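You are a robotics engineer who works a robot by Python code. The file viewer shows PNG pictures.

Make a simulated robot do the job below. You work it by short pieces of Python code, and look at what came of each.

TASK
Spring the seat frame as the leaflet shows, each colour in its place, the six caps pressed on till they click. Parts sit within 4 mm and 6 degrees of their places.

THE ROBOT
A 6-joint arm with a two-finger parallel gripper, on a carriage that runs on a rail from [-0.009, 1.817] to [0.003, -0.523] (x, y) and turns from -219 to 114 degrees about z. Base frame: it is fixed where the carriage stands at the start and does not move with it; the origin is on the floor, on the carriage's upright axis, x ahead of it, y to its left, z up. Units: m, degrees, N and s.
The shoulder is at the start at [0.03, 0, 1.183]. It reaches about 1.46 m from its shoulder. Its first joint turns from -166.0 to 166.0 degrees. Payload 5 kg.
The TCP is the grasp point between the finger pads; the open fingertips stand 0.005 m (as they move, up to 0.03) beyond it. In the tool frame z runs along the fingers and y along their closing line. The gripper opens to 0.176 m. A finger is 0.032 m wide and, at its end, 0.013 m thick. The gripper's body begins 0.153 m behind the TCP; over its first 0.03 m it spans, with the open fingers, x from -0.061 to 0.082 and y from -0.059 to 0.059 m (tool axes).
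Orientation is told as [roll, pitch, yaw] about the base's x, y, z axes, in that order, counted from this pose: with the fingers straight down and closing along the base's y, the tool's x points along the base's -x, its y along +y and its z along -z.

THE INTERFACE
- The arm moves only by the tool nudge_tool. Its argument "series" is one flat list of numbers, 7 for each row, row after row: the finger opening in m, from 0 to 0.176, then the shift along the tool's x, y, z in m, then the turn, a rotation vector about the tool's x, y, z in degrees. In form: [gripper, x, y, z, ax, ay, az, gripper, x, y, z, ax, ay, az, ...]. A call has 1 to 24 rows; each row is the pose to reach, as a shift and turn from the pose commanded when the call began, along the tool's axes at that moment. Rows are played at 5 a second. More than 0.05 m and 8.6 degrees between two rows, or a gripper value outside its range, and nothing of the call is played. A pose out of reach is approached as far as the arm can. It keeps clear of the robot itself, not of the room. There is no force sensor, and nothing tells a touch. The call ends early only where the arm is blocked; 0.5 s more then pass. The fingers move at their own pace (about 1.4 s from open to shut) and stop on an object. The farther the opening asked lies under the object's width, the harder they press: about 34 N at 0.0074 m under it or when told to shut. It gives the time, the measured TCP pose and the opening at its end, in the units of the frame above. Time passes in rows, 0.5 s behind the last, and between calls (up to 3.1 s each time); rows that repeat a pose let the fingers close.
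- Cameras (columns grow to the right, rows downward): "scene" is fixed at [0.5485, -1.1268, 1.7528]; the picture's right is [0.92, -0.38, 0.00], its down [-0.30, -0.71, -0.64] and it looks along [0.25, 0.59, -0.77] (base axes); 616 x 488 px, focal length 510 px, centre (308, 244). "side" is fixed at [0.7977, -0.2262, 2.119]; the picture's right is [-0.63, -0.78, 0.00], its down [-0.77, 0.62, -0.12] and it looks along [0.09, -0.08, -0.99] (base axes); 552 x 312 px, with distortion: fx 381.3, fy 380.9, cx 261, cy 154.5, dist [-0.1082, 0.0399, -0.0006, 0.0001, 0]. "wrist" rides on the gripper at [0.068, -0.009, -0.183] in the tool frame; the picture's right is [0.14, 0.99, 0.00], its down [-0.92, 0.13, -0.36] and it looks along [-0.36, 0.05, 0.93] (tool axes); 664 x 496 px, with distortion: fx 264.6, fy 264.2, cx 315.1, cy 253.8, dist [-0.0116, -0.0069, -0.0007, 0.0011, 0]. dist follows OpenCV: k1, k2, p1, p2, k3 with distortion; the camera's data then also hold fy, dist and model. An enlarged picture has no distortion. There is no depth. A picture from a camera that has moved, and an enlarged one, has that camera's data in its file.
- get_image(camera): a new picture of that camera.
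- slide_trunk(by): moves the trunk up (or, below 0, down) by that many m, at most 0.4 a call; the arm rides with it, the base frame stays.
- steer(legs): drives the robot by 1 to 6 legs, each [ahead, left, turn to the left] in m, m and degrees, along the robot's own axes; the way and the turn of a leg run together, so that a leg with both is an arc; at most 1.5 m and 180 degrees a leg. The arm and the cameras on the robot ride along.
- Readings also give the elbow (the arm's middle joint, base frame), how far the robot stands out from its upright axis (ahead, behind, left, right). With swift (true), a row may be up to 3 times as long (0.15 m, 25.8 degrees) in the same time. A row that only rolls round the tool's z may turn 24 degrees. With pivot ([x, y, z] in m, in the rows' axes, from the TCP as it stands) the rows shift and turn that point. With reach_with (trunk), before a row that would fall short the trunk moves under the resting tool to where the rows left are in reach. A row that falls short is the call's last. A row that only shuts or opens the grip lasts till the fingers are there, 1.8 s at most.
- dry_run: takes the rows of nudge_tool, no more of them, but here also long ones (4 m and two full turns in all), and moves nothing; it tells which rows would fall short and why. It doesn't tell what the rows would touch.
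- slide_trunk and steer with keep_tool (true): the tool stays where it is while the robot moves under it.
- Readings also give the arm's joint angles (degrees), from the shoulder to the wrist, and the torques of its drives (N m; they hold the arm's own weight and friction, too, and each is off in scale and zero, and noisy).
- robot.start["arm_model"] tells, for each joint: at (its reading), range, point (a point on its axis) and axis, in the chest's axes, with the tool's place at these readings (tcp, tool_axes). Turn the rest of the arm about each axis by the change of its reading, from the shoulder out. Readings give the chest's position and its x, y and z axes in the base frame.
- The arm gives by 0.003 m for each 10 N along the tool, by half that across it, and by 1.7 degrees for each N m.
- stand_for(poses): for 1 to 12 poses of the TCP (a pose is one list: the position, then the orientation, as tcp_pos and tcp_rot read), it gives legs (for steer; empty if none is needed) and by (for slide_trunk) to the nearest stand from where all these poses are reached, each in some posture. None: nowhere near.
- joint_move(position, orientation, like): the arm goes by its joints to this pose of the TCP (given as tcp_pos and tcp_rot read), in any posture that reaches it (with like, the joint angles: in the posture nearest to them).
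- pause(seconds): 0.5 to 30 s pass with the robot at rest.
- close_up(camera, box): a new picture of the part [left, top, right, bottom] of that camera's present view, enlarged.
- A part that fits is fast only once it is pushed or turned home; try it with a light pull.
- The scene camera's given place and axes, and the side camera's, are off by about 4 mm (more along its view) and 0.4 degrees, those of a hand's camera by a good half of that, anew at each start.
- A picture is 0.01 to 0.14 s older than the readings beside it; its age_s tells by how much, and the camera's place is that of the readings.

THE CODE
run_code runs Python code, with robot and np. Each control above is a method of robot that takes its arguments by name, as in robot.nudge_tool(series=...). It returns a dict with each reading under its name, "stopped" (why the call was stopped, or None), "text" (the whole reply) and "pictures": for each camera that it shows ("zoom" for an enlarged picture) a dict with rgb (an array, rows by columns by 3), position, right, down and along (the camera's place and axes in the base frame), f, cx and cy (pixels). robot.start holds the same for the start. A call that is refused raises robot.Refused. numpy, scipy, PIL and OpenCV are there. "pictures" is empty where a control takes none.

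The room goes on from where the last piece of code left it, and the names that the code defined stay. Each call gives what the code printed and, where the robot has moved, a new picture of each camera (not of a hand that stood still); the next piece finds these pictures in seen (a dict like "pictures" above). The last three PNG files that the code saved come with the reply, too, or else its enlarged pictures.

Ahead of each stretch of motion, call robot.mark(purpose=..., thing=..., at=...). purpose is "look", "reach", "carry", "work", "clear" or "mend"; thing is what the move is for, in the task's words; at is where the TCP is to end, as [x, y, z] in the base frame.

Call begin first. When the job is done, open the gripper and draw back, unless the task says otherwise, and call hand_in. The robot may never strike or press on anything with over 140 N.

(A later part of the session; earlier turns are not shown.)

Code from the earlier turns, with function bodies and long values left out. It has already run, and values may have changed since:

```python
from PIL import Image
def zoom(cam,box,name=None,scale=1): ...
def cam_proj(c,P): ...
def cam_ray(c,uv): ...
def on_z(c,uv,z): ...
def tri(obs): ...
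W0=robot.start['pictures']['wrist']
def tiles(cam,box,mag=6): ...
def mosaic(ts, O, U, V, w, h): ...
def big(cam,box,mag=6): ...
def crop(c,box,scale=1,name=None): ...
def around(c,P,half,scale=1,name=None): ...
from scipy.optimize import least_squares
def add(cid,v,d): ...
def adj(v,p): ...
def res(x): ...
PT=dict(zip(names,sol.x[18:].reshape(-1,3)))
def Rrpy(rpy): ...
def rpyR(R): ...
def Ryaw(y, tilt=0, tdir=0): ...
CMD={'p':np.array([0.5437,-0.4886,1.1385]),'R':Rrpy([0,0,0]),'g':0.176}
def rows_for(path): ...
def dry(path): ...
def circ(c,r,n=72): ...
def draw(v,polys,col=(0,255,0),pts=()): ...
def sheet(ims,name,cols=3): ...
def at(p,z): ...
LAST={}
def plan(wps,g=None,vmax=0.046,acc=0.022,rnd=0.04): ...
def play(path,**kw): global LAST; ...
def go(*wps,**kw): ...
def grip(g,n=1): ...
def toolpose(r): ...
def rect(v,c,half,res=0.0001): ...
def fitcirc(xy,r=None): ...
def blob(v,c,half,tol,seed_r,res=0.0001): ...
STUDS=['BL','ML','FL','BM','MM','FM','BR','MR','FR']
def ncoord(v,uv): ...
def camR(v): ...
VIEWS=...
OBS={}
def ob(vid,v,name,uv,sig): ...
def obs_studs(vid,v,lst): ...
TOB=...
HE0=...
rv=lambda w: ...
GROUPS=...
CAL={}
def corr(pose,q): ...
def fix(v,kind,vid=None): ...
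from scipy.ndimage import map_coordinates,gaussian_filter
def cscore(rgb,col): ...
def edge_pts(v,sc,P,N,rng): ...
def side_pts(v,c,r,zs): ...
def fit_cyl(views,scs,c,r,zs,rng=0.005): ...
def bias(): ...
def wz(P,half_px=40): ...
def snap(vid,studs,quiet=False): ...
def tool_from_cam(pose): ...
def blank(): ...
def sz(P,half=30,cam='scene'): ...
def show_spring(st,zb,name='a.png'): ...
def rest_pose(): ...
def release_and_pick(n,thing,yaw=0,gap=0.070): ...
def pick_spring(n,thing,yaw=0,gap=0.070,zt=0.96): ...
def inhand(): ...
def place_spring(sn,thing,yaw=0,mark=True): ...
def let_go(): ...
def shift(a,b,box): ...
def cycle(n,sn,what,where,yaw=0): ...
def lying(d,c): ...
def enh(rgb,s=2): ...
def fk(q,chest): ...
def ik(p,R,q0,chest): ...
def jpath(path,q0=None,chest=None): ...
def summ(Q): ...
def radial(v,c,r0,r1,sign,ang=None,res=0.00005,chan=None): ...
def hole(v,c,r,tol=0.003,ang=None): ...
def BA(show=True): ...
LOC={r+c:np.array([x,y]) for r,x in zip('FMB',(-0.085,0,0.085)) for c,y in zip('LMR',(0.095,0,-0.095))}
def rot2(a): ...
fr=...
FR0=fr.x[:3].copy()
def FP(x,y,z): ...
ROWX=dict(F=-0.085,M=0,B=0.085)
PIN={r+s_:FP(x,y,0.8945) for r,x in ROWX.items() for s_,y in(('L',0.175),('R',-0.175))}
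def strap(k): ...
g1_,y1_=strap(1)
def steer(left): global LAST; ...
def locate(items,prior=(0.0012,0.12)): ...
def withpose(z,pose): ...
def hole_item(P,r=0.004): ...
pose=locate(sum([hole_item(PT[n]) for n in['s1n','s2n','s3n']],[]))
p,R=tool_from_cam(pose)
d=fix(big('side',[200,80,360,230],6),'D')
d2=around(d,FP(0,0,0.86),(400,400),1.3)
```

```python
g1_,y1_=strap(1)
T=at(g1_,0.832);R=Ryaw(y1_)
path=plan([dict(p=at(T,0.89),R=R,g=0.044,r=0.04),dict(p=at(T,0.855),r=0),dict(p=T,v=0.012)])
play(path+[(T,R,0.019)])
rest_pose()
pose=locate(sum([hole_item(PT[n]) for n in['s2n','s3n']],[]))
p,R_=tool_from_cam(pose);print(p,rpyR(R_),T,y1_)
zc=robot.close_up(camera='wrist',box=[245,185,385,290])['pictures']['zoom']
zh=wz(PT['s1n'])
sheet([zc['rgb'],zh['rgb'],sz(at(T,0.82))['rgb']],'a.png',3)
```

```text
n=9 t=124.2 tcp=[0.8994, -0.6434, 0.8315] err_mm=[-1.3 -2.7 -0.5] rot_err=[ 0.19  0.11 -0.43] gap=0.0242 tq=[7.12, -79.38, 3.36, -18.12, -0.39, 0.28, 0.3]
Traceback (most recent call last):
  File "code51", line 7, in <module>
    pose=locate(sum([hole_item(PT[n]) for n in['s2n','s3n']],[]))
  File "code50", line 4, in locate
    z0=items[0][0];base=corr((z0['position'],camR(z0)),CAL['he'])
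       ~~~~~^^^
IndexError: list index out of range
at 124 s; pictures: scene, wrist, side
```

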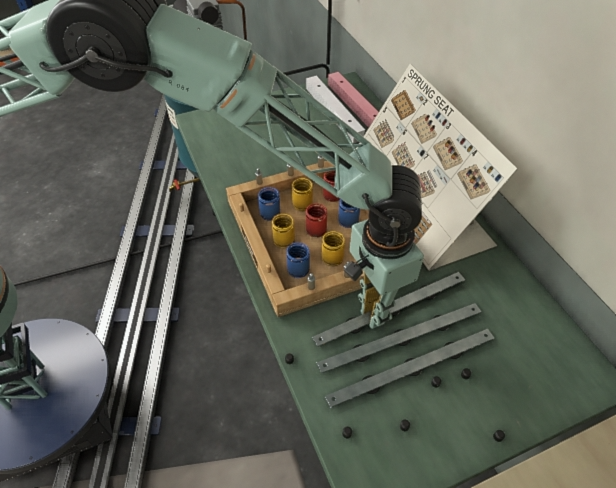

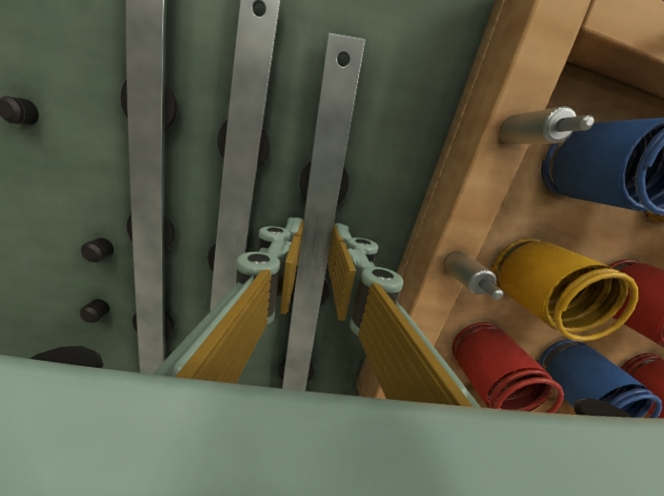

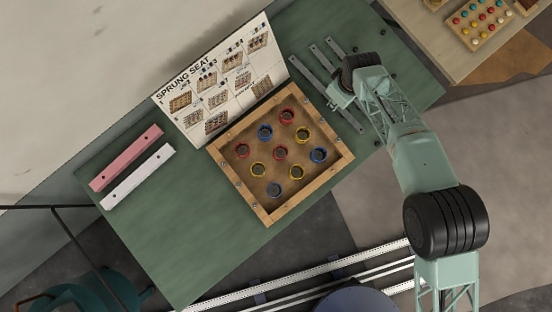

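```python
def toolview(z):
    hp,hR=corr(HE0,CAL['he']);return withpose(z,(hp,hR))
def wzt(Pt,half=56):
    """wrist zoom round a point given in tool axes; view is posed in tool axes"""
    w=toolview(W0);u,v=cam_proj(w,Pt)[0]
    hx=max(half,55.4);hy=hx*496/664;l=np.clip(u-hx,0,664-2*hx);t=np.clip(v-hy,0,496-2*hy)
    z=robot.close_up(camera='wrist',box=[l,t,l+2*hx,t+2*hy])['pictures']['zoom']
    return toolview(z),z
def line_edges(v,xs,y0,z,sign,rng=0.002):
    g=v['rgb'].astype(np.float32).mean(2);t=np.arange(-rng,rng,0.00004);out=[]
    for x in xs:
        uv=cam_proj(v,np.stack([x+0*t,y0+t,z+0*t],1))-0.5
        s=map_coordinates(g,[uv[:,1],uv[:,0]],order=3,mode='nearest');dg=gaussian_filter(s,3,order=1)*sign
        out.append((x,y0+t[dg.argmax()]))
    return np.array(out)
def strap_inhand(zt):
    v,_=wzt([0.1275,0,zt]);c,r,e=hole(v,[0.1275,0,zt],0.004,0.005);print('hole',c,r,e)
    res=[]
    for x0,x1 in [(0.10,0.135),(0.068,0.075),(-0.072,-0.07),(-0.122,-0.085)]:
        v2,_=wzt([(x0+x1)/2,0,zt]);xs=np.linspace(x0,x1,8)
        a=line_edges(v2,xs,-0.012,zt,1);b=line_edges(v2,xs,0.012,zt,-1)
        res.append((xs.mean(),np.median(a[:,1]),np.median(b[:,1])));print('x',round(xs.mean(),3),'mid',round((res[-1][1]+res[-1][2])*500,2),'w',round((res[-1][2]-res[-1][1])*1000,2))
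    return c,np.array(res),v,v2
c,res,v,v2=strap_inhand(0.0213)
zc=robot.close_up(camera='wrist',box=[245,185,385,290])['pictures']['zoom']
sheet([zc['rgb'],draw(v,[circ(c,0.004)]),draw(v2,[np.array([[-0.15,s*0.012,0.0213],[0,s*0.012,0.0213]]) for s in(-1,1)]),sz(at(T,0.82))['rgb']],'a.png',2)
```

```text
hole [ 0.1273 -0.0001  0.0213] 0.004300755605930451 4.9769344362732195e-05
x 0.118 mid -0.08 w 23.36
x 0.072 mid -0.22 w 23.8
x -0.071 mid 0.02 w 23.88
x -0.104 mid 0.08 w 23.92
at 124 s; pictures: a.png
```

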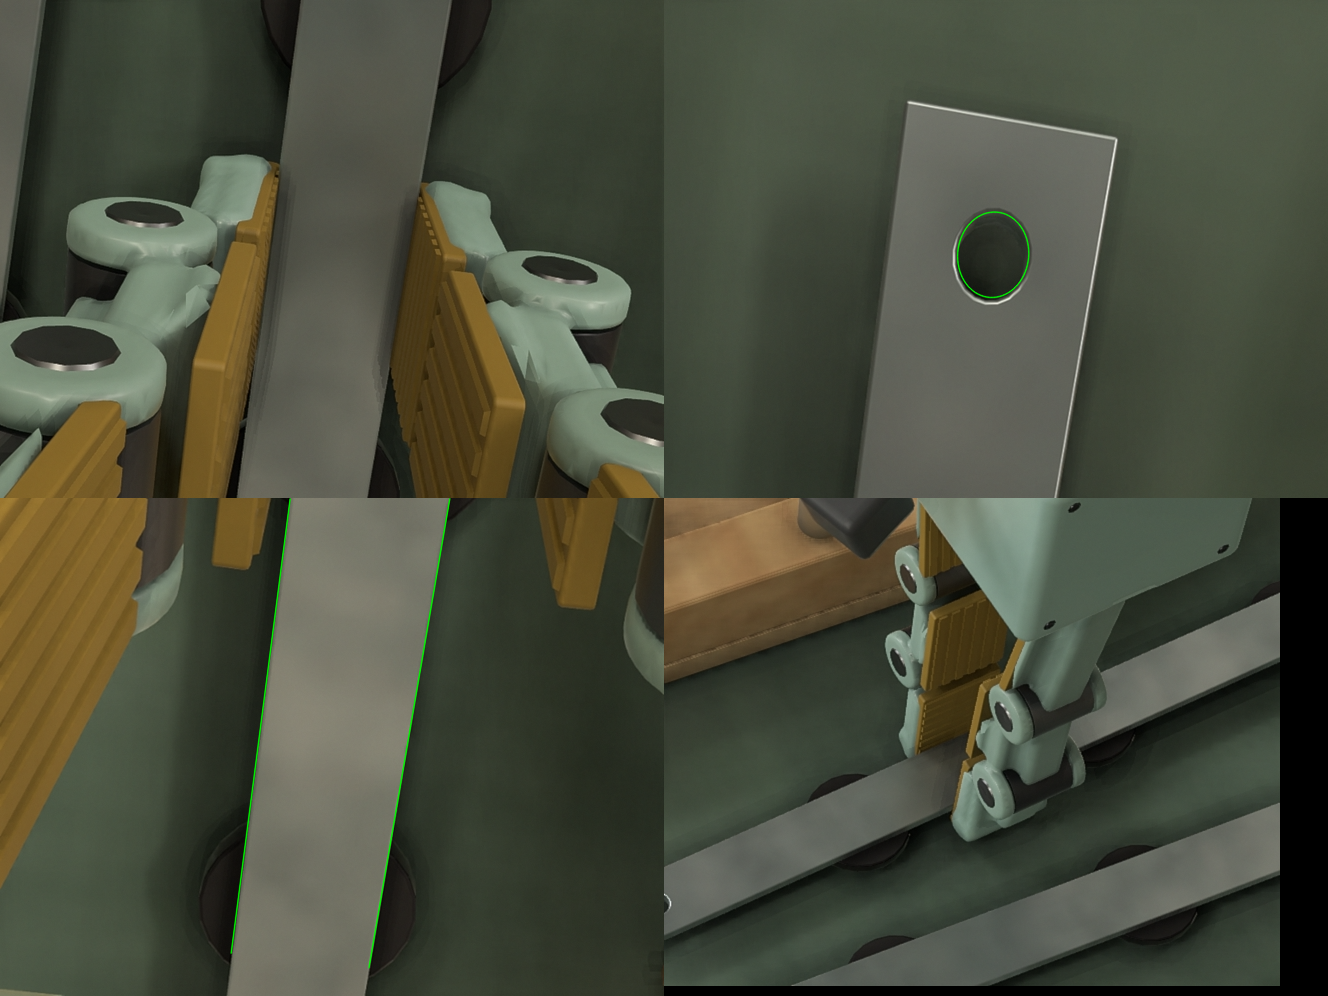

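```python
RY=Ryaw(90+np.degrees(FR0[2]))
def strap_target(row,hx,ztop): return at(PIN[row+'R'],ztop)-RY@np.array([hx,0,0.0213])
robot.mark(purpose='carry',thing='first strap to the back row',at=list(strap_target('B',0.1273,0.883)))
go(dict(p=at(CMD['p'],0.875),v=0.02))
c,res,v,v2=strap_inhand(0.0213)
blank()
```

```text
n=3 t=125.2 tcp=[0.9005, -0.6437, 0.8748] err_mm=[-0.2 -3.  -0.2] rot_err=[ 0.29  0.22 -0.44] gap=0.0242 tq=[7.81, -81.86, 3.98, -19.5, -0.19, 0.14, 0.37]
hole [ 0.1273 -0.0001  0.0213] 0.004324657115408705 2.7496494695867287e-05
x 0.118 mid -0.08 w 23.36
x 0.072 mid -0.02 w 23.4
x -0.071 mid 0.05 w 23.9
x -0.104 mid 0.1 w 23.88
at 125 s; pictures: scene, wrist, side, z.png
```

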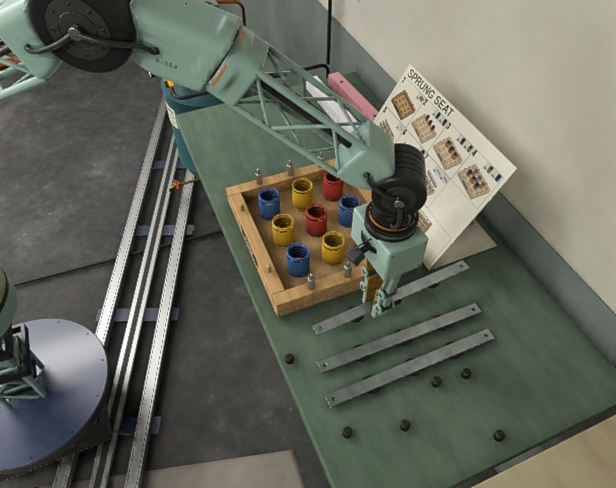

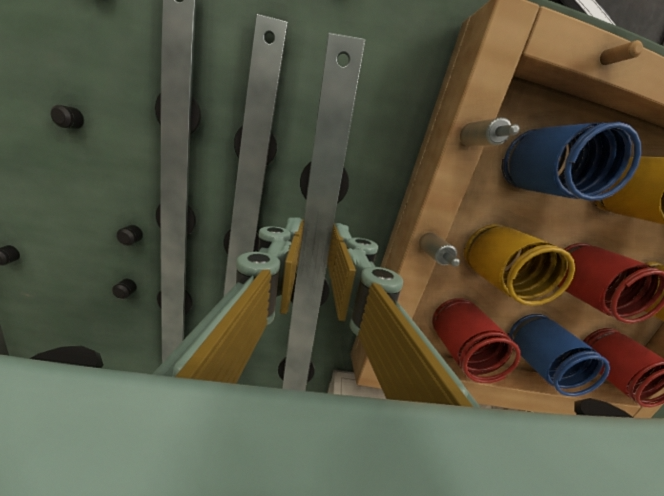

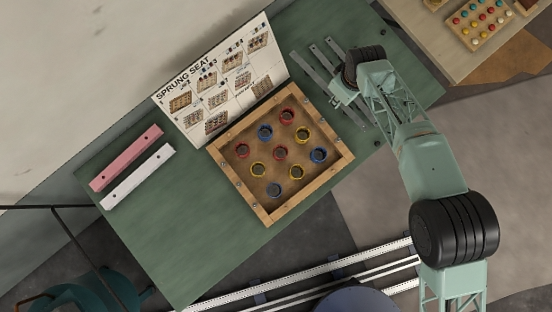

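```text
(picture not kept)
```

```python
def nudge_cmd(dp,dr): CMD['p']=CMD['p']+np.array(dp);CMD['R']=rv(np.radians(dr))@CMD['R']
nudge_cmd([-0.0005,-0.0022,-0.0002],[0.18,0.08,-0.28])
def leaf_clear(path,pts):
    m=1
    for p,R,g in path:
        for q in pts:
            w=p+R@np.array(q)
            dy=max(-0.585-w[1],w[1]+0.16,0);dx=((1.072+0.563*(w[2]-0.80))-w[0])*0.87
            m=min(m,np.hypot(max(dx,0),dy))
    return m
hv=strap_target('B',0.1273,0.9065)
path=plan([dict(p=at(CMD['p'],0.957),r=0.03),dict(p=[0.905,-0.52,0.957],R=Ryaw(62),r=0.08),dict(p=at(hv,0.957),R=RY,r=0.02),dict(p=hv,v=0.012)],acc=0.016)
print(len(path),leaf_clear(path,[[-0.235,-0.012,0.03],[-0.235,0.012,0.03]]),summ(jpath(path)[0]))
play(path)
```

```text
18 0.011405020278810135 min [  15.   53.   66.   -0.   53. -104.] max [ 29.  60.  74.   0.  57. -32.] step [2. 2. 2. 0. 2. 7.]
n=18 t=129.5 tcp=[0.969, -0.4237, 0.9276] err_mm=[ 0.   0.1 -0.2] rot_err=[-0.2 -0.2 -0.1] gap=0.0242 tq=[7.43, -79.2, 3.38, -19.77, -0.24, 0.24, 0.27]
at 130 s; pictures: scene, wrist, side
```

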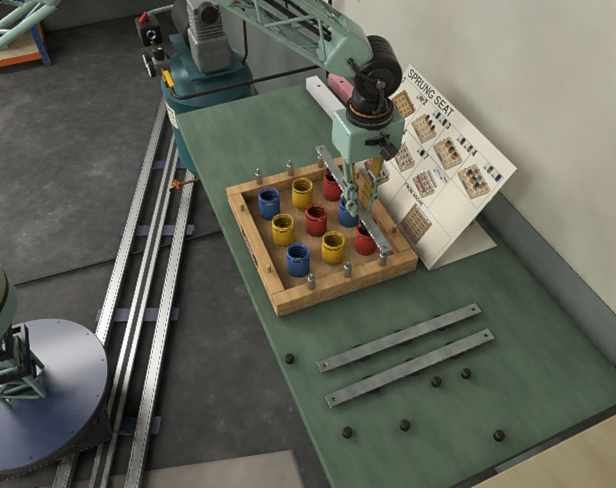

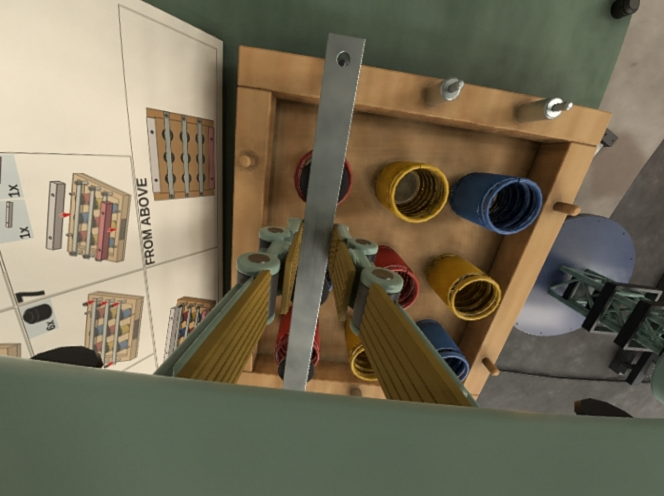

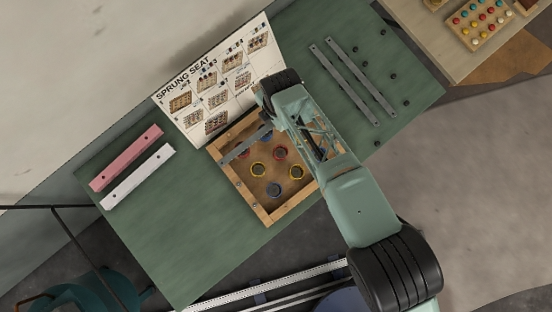

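```python
def check_strap(row,zt,hx=0.1273,name='a.png'):
    out={};ims=[]
    for side in 'LR':
        P=at(PIN[row+side],zt);ob_=[]
        for cam,k in(('side','D'),('scene','S')):
            v=fix(sz(P,cam=cam),k)
            try:
                c,r,e=hole(v,P,0.004,0.004)
                ok=abs(r-0.0041)<0.0004 and e<0.00018
            except Exception: ok=False;c=P;r=e=0
            print(side,cam,np.round((c-P)*1000,2)[:2],round(r*1000,2),round(e*1000,2),ok)
            if ok: ob_.append((v,cam_proj(v,c)[0]))
            h=40 if k=='D' else 60
            if not(k=='D' and side=='R'): ims.append(draw(around(v,P-[0,0,0.005],h,220/h),[circ(P,0.004),circ(PIN[row+side],0.003)]))
        out[side]=ob_
        if len(ob_)==2: q,e=tri(ob_);print('  tri',side,np.round((q-P)*1000,2),e)
    rest_pose()
    P=at(PIN[row+'R'],zt);z=wz(P);zf=fix(z,'W');ims.append(draw(around(zf,P,110,2),[circ(P,0.004),circ(PIN[row+'R'],0.003)]))
    sheet(ims,name,4);return out,z
out,z=check_strap('B',0.9063)
```

```text
L side [-0.28  0.75] 4.12 0.04 True
L scene [-0.35 -0.98] 4.03 0.08 True
  tri L [ 0.17  0.71 -1.51] [array([-0.2, -0.4]), array([-0.6,  0.1])]
R side [-5.37  4.15] 4.29 0.18 True
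R scene [-0.14  0.34] 4.11 0.08 True
  tri R [-2.21  2.36 -2.09] [array([-1.6, -5.3]), array([-8.5,  1.4])]
at 130 s; pictures: a.png
```

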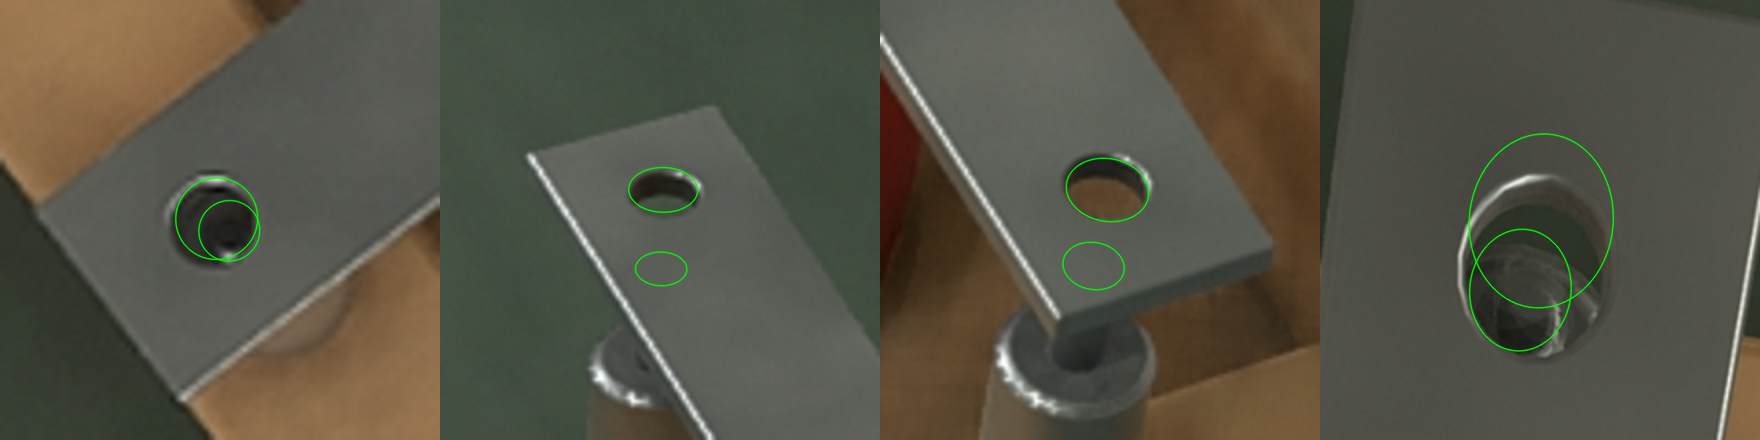

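```python
go(dict(p=CMD['p']+[0,-0.0005,-0.0225],v=0.007))
out,z=check_strap('B',0.8835)
```

```text
n=4 t=130.6 tcp=[0.9685, -0.4246, 0.9064] err_mm=[-0.5 -0.3  1.1] rot_err=[-0.1 -0.2 -0.1] gap=0.0242 tq=[7.54, -73.73, 3.27, -16.02, 0.32, 0.53, 0.25]
L side [-4.13  3.95] 3.26 0.11 False
L scene [0.21 1.35] 4.08 0.1 True
R side [-2.92  4.5 ] 3.26 0.16 False
R scene [-0.01  0.94] 4.2 0.06 True
at 131 s; pictures: scene, wrist, side, a.png
```

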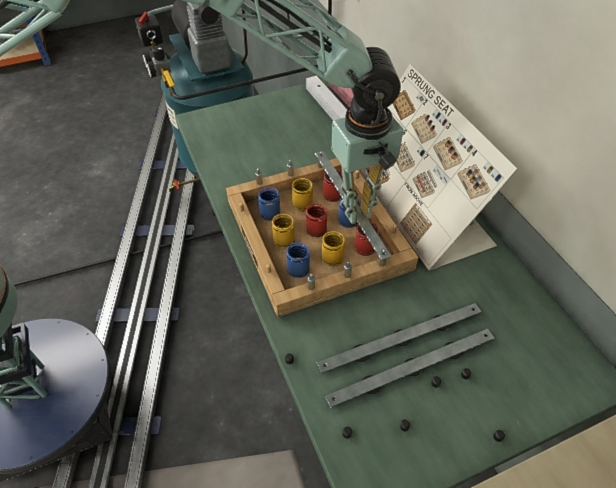

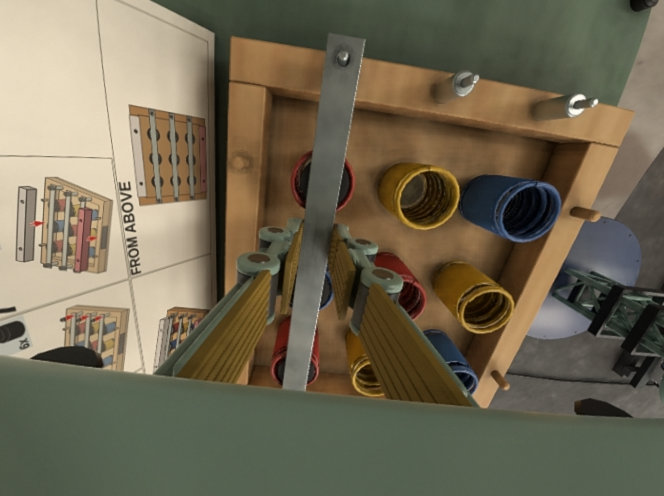

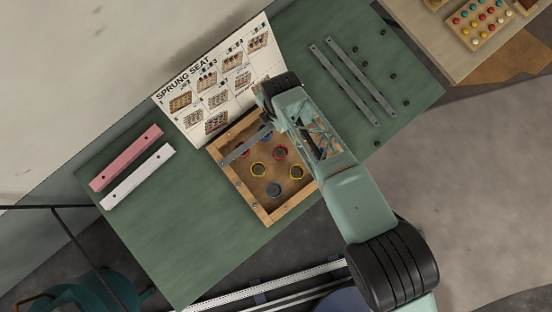

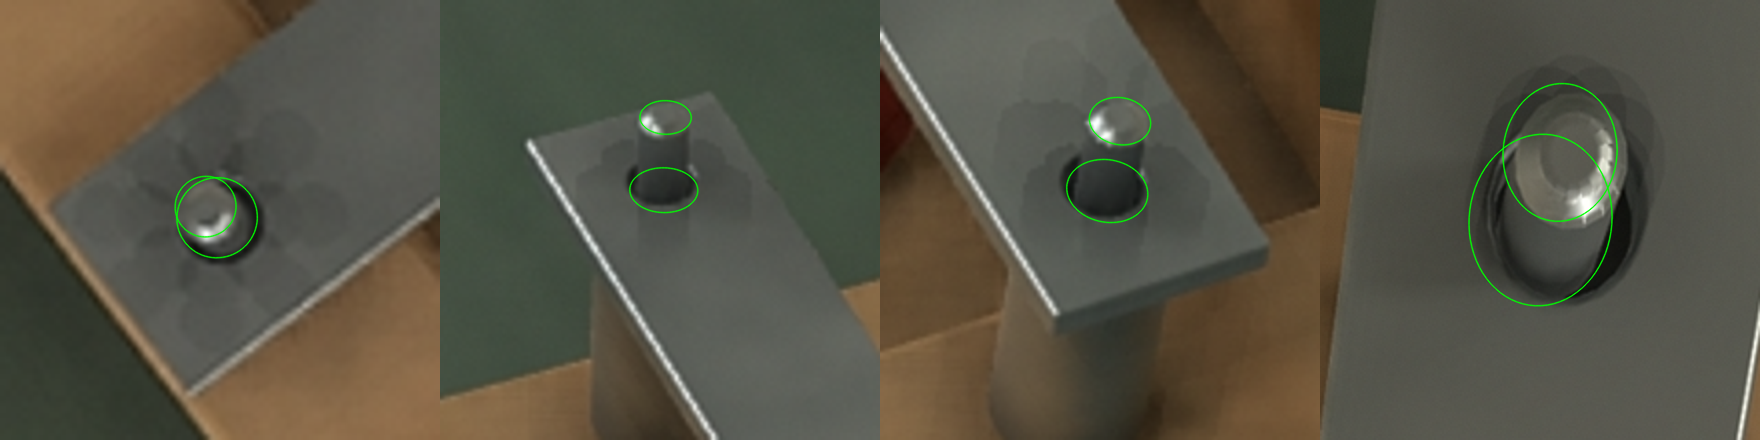

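```python
def fetch_strap(k,thing):
    robot.mark(purpose='clear',thing='placed strap',at=list(at(CMD['p'],0.955)));grip(0.044)
    g_,y_=strap(k);T=at(g_,0.832);R=Ryaw(y_)
    robot.mark(purpose='reach',thing=thing,at=list(T))
    path=plan([dict(p=at(CMD['p'],0.955),r=0.025),dict(p=at(T,0.95),R=R,r=0.05),dict(p=at(T,0.855),r=0),dict(p=T,v=0.012)])
    play(path+[(T,R,0.019)])
    c,res,v,v2=strap_inhand(0.0213)
    zc=robot.close_up(camera='wrist',box=[245,185,385,290])['pictures']['zoom']
    sheet([zc['rgb'],sz(FP(0.04,0,0.87),90)['rgb']],'a.png',2)
    return c
c=fetch_strap(2,'second strap')
```

```text
n=1 t=131.4 tcp=[0.9677, -0.4229, 0.9044] err_mm=[-1.3  1.4 -0.9] rot_err=[-0.1 -0.2 -0.1] gap=0.0443 tq=[7.67, -77.33, 4.17, -17.75, -0.39, 0.13, 0.31]
n=20 t=137.0 tcp=[0.8849, -0.7101, 0.8333] err_mm=[-0.6  0.8  1.3] rot_err=[-0.2   0.1  -0.01] gap=0.024 tq=[8.14, -82.04, 3.72, -17.62, -0.04, 0.18, 0.22]
hole [ 0.1273 -0.0001  0.0213] 0.004256871888120403 4.4246512864176864e-05
x 0.118 mid 0.0 w 23.12
x 0.072 mid -0.16 w 23.6
x -0.071 mid -0.2 w 23.68
x -0.104 mid -0.22 w 23.72
at 137 s; pictures: scene, wrist, side, a.png
```

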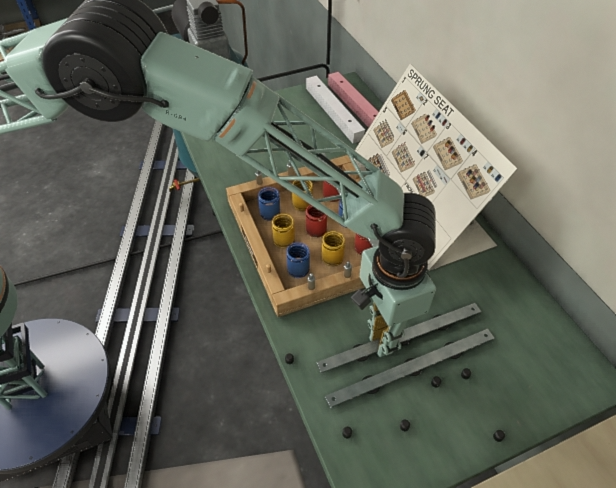

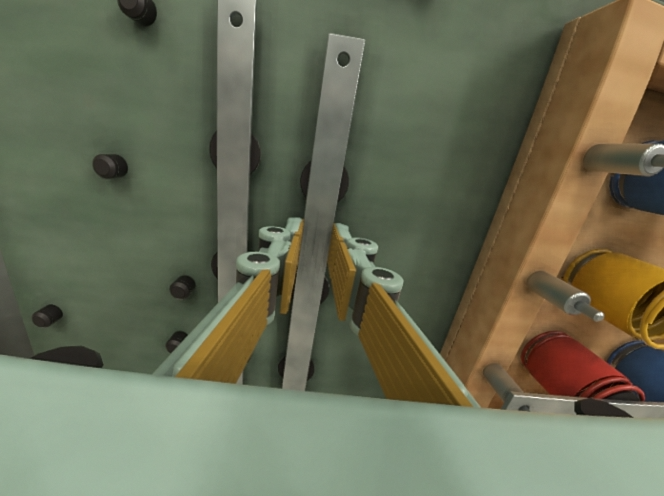

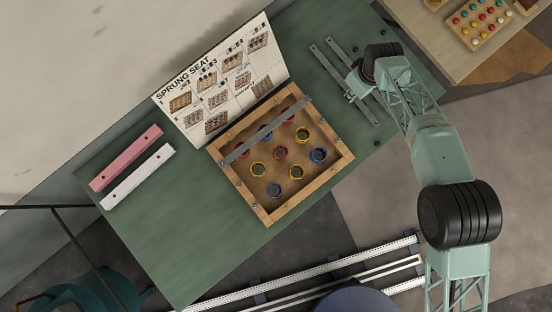

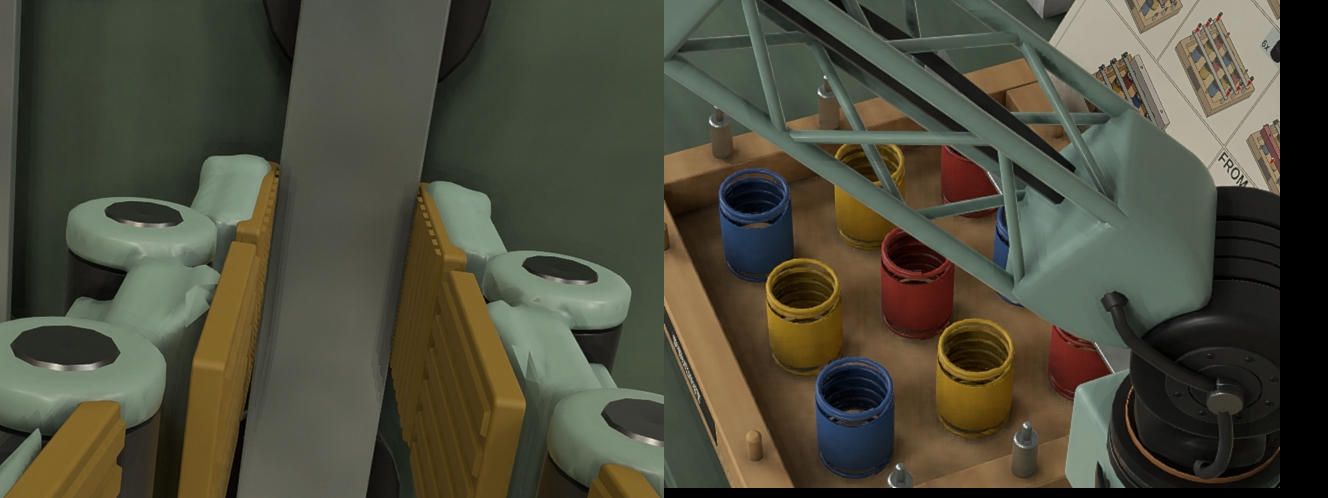

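```python
def carry_strap(row,hx,zt,thing):
    tg=lambda z:at(PIN[row+'R'],z)-RY@np.array([hx,0,zt])
    robot.mark(purpose='carry',thing=thing,at=list(tg(0.8835)))
    hv=tg(0.9065)
    path=plan([dict(p=at(CMD['p'],0.96),r=0.04),dict(p=at(hv,0.96),R=RY,r=0.02),dict(p=hv,v=0.012)],acc=0.016)
    cl=leaf_clear(path,[[-0.235,-0.012,0.03],[-0.235,0.012,0.03]]);print(len(path),cl);assert cl>0.02
    play(path)
    return check_strap(row,0.9063)
out,z=carry_strap('M',0.1278,0.023,'second strap to the middle row')
```

```text
19 0.031642753641355575
n=19 t=141.3 tcp=[0.8845, -0.4213, 0.9288] err_mm=[ 0.5  0.8 -0.7] rot_err=[-0.2 -0.1 -0. ] gap=0.024 tq=[7.97, -72.1, 3.85, -17.11, -0.09, 0.24, 0.23]
L side [0.15 0.43] 4.11 0.04 True
L scene [ 0.11 -1.46] 4.05 0.09 True
  tri L [ 0.52  0.39 -1.64] [array([-0.2, -0.4]), array([-0.6,  0.1])]
R side [ 0.91 -3.91] 3.96 0.22 False
R scene [-0.58 -0.88] 4.17 0.07 True
at 141 s; pictures: scene, wrist, side, a.png
```

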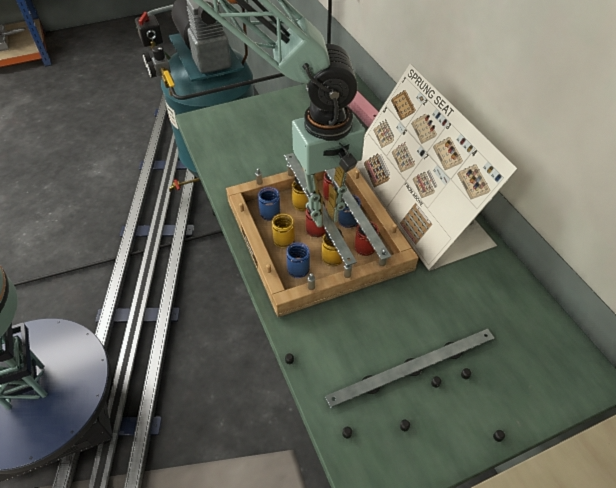

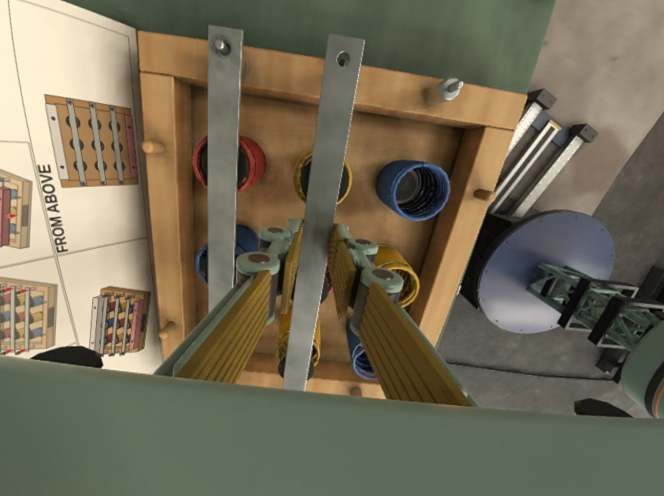

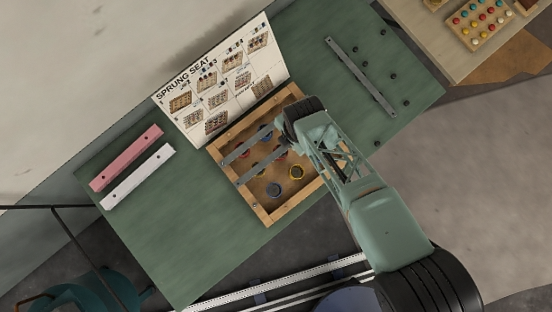

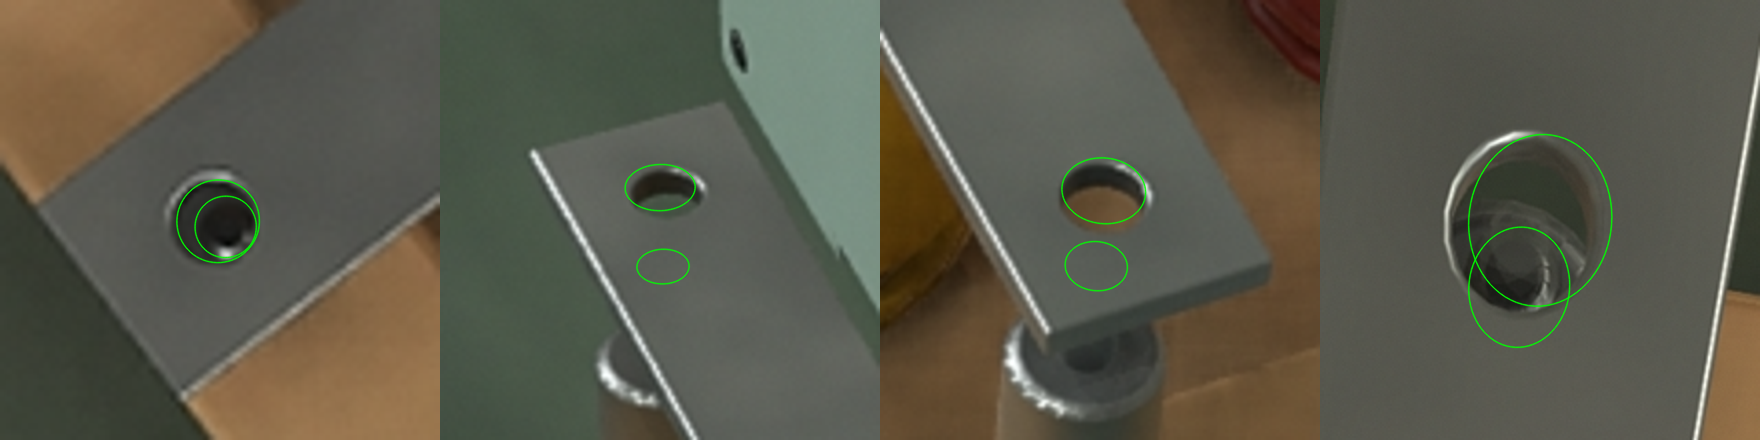

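```python
go(dict(p=CMD['p']+[-0.0003,-0.0004,-0.0212],v=0.007))
out,z=check_strap('M',0.8840)
```

```text
n=4 t=142.5 tcp=[0.8827, -0.4221, 0.909] err_mm=[-1.   0.4  0.7] rot_err=[-0.1 -0.1 -0. ] gap=0.024 tq=[7.58, -71.1, 3.73, -15.89, -0.8, 0.01, 0.74]
L side [ 0.71 -5.26] 3.33 0.16 False
L scene [0.86 0.84] 4.13 0.08 True
R side [ 2.02 -3.45] 3.92 0.38 False
R scene [0.66 0.57] 4.18 0.06 True
at 142 s; pictures: scene, wrist, side, a.png
```

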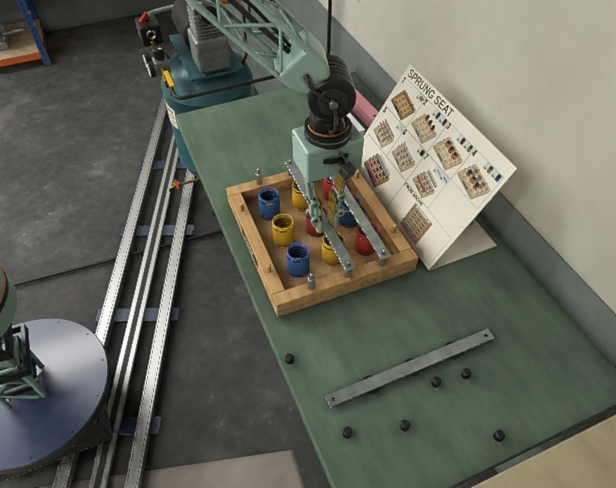

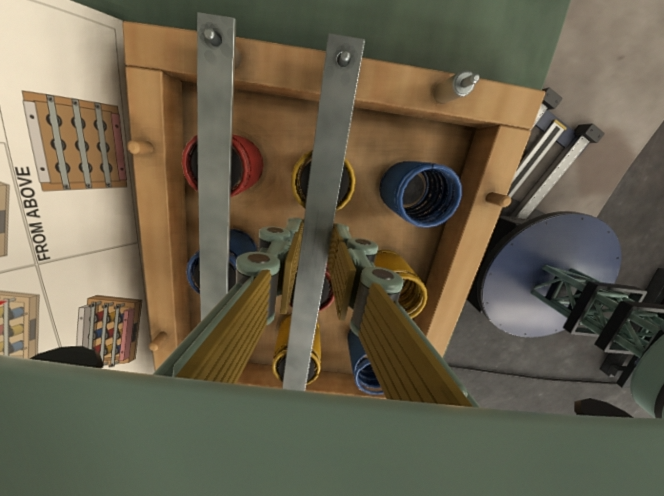

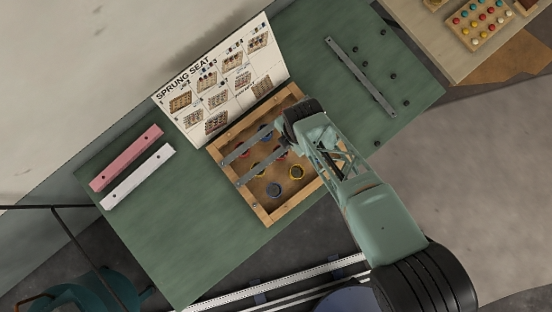

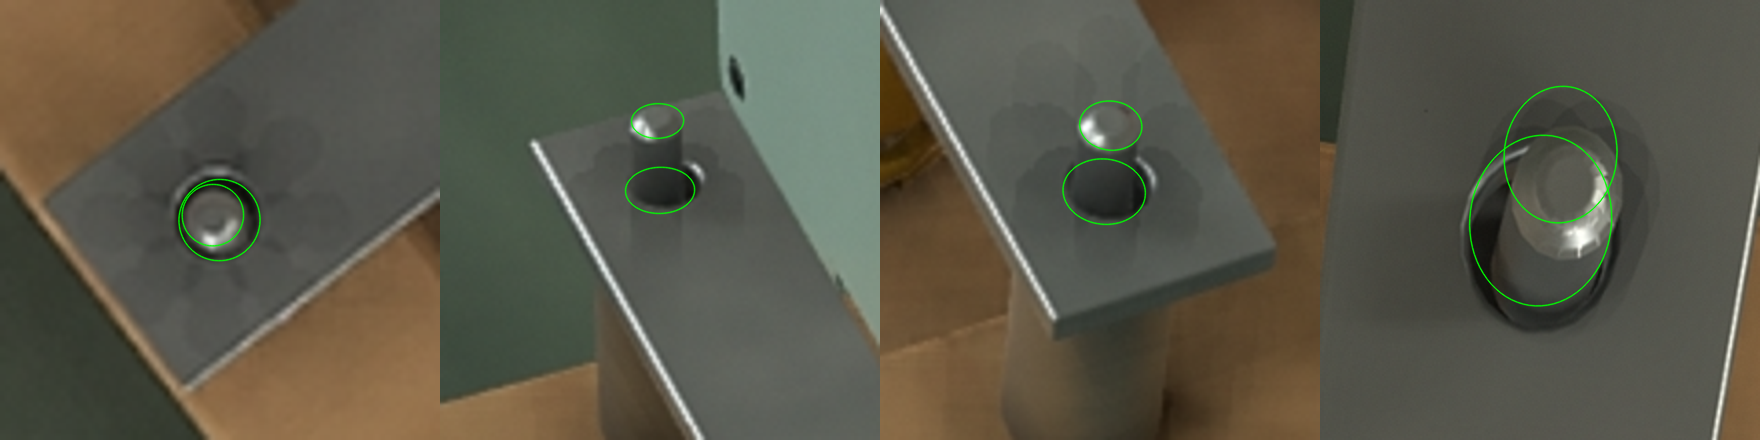

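```python
c=fetch_strap(3,'third strap')
```

```text
n=1 t=143.0 tcp=[0.8827, -0.4204, 0.9076] err_mm=[-1.   2.1 -0.7] rot_err=[-0.1 -0.2 -0. ] gap=0.0438 tq=[7.63, -71.34, 3.49, -15.68, -0.23, 0.05, 0.2]
n=19 t=148.1 tcp=[0.8712, -0.7792, 0.8313] err_mm=[-1.4 -0.2 -0.7] rot_err=[-0.    0.3  -0.03] gap=0.0237 tq=[8.12, -83.64, 3.67, -18.45, -0.15, 0.19, 0.33]
hole [0.1283 0.     0.0213] 0.004300467548515281 5.016822008071294e-05
x 0.118 mid 0.06 w 23.32
x 0.072 mid -0.1 w 23.8
x -0.071 mid -0.05 w 23.94
x -0.104 mid -0.06 w 23.96
at 148 s; pictures: scene, wrist, side, a.png
```

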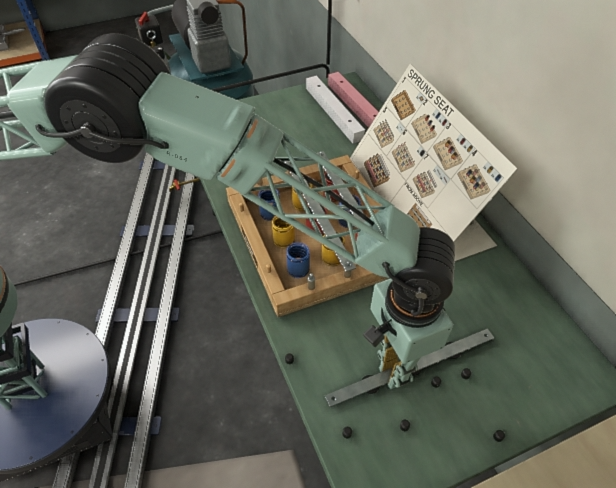

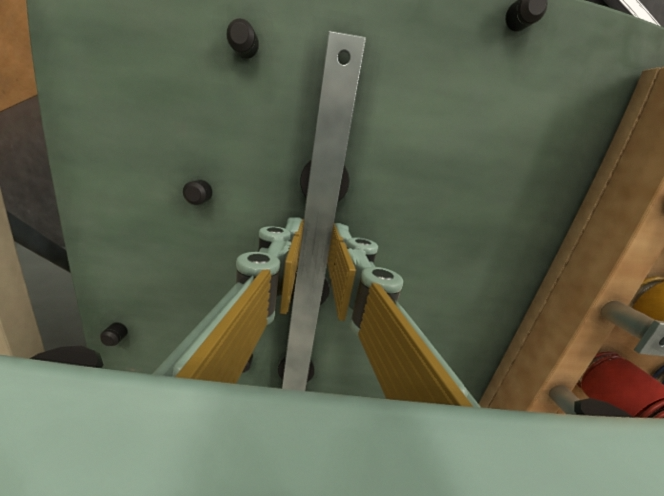

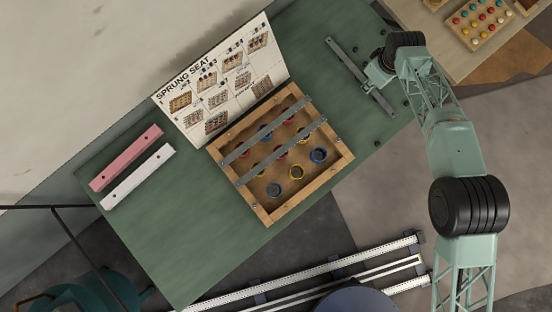

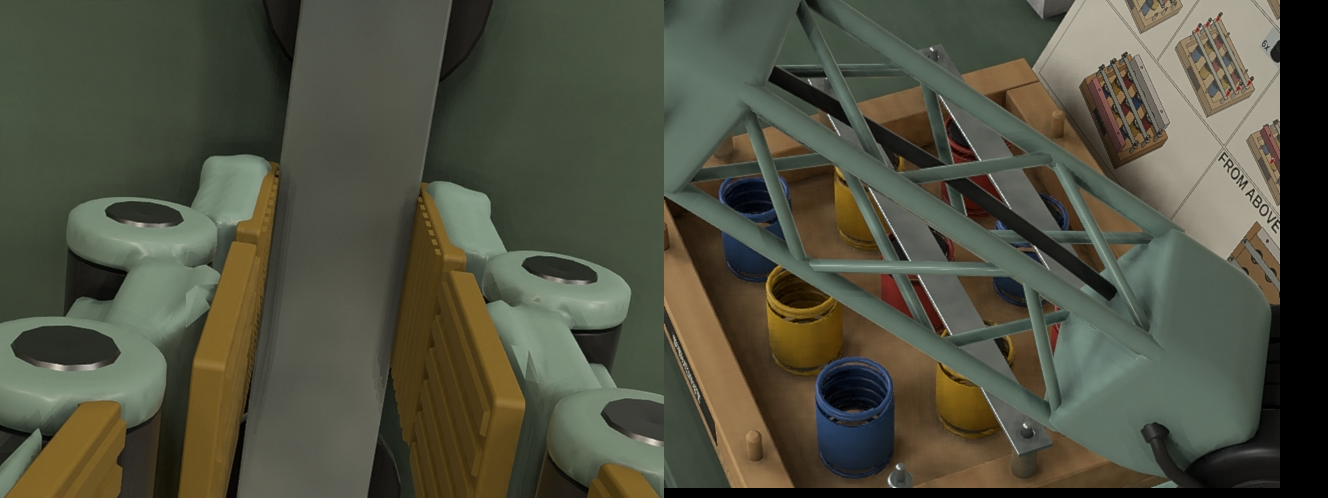

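```python
out,z=carry_strap('F',0.1284,0.0215,'third strap to the front row')
```

```text
19 0.06480364991966223
n=19 t=152.4 tcp=[0.7974, -0.4207, 0.93] err_mm=[-1.6 -0.4  2. ] rot_err=[ 0.   0.1 -0. ] gap=0.0237 tq=[7.15, -65.5, 3.73, -14.71, -0.09, 0.21, 0.28]
L side [-1.81 -0.4 ] 4.13 0.03 True
L scene [-4.47  1.1 ] 4.31 0.34 False
R side [-2.74  4.62] 3.41 0.35 False
R scene [0.41 4.06] 4.09 0.06 True
at 152 s; pictures: scene, wrist, side, a.png
```

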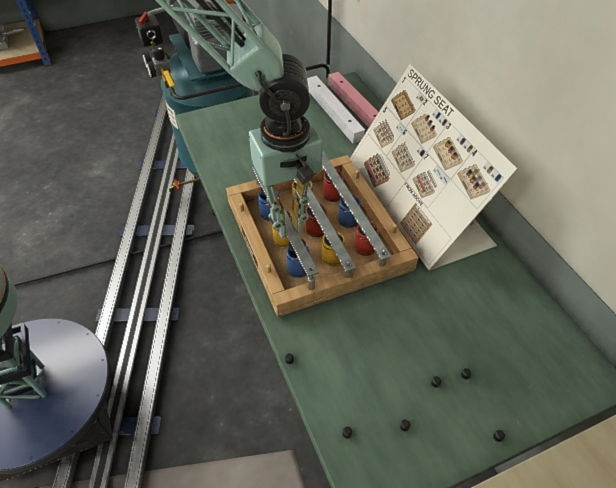

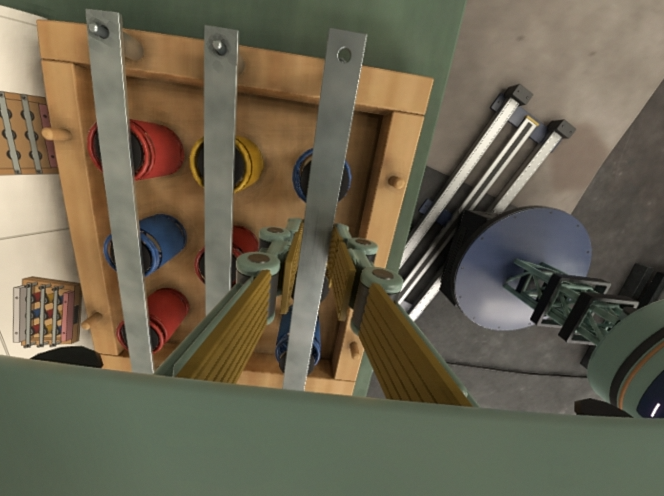

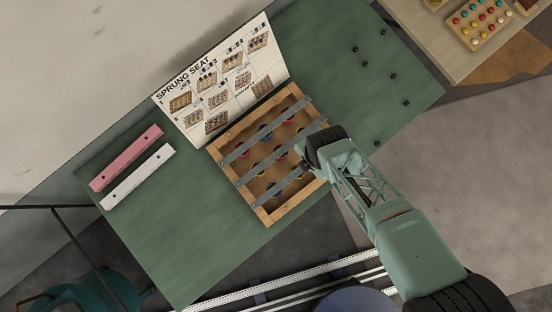

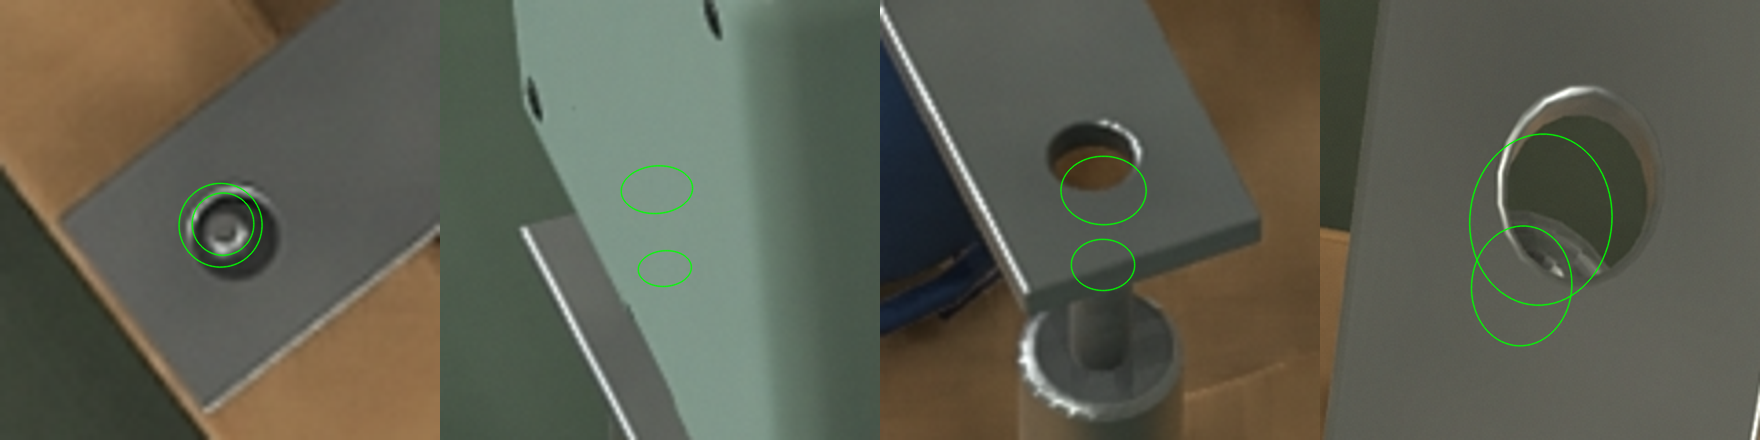

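```python
p0=CMD['p'].copy()
go(dict(p=p0+[0.001,0.0002,-0.006],v=0.005,r=0.002),dict(p=p0+[0.001,0.0002,-0.0222],v=0.005))
out,z=check_strap('F',0.8845)
```

```text
n=5 t=153.6 tcp=[0.7989, -0.4212, 0.9092] err_mm=[-1.1 -1.1  3.4] rot_err=[ 0.6   0.09 -0.2 ] gap=0.0237 tq=[7.51, -63.99, 3.84, -13.6, -0.44, -0.17, 0.35]
L side [ 1.06 -1.78] 3.96 0.37 False
L scene [4.93 1.73] 3.83 0.53 False
R side [ 1.02 -0.25] 4.1 0.33 False
R scene [0.3  0.07] 4.2 0.06 True
at 154 s; pictures: scene, wrist, side, a.png
```

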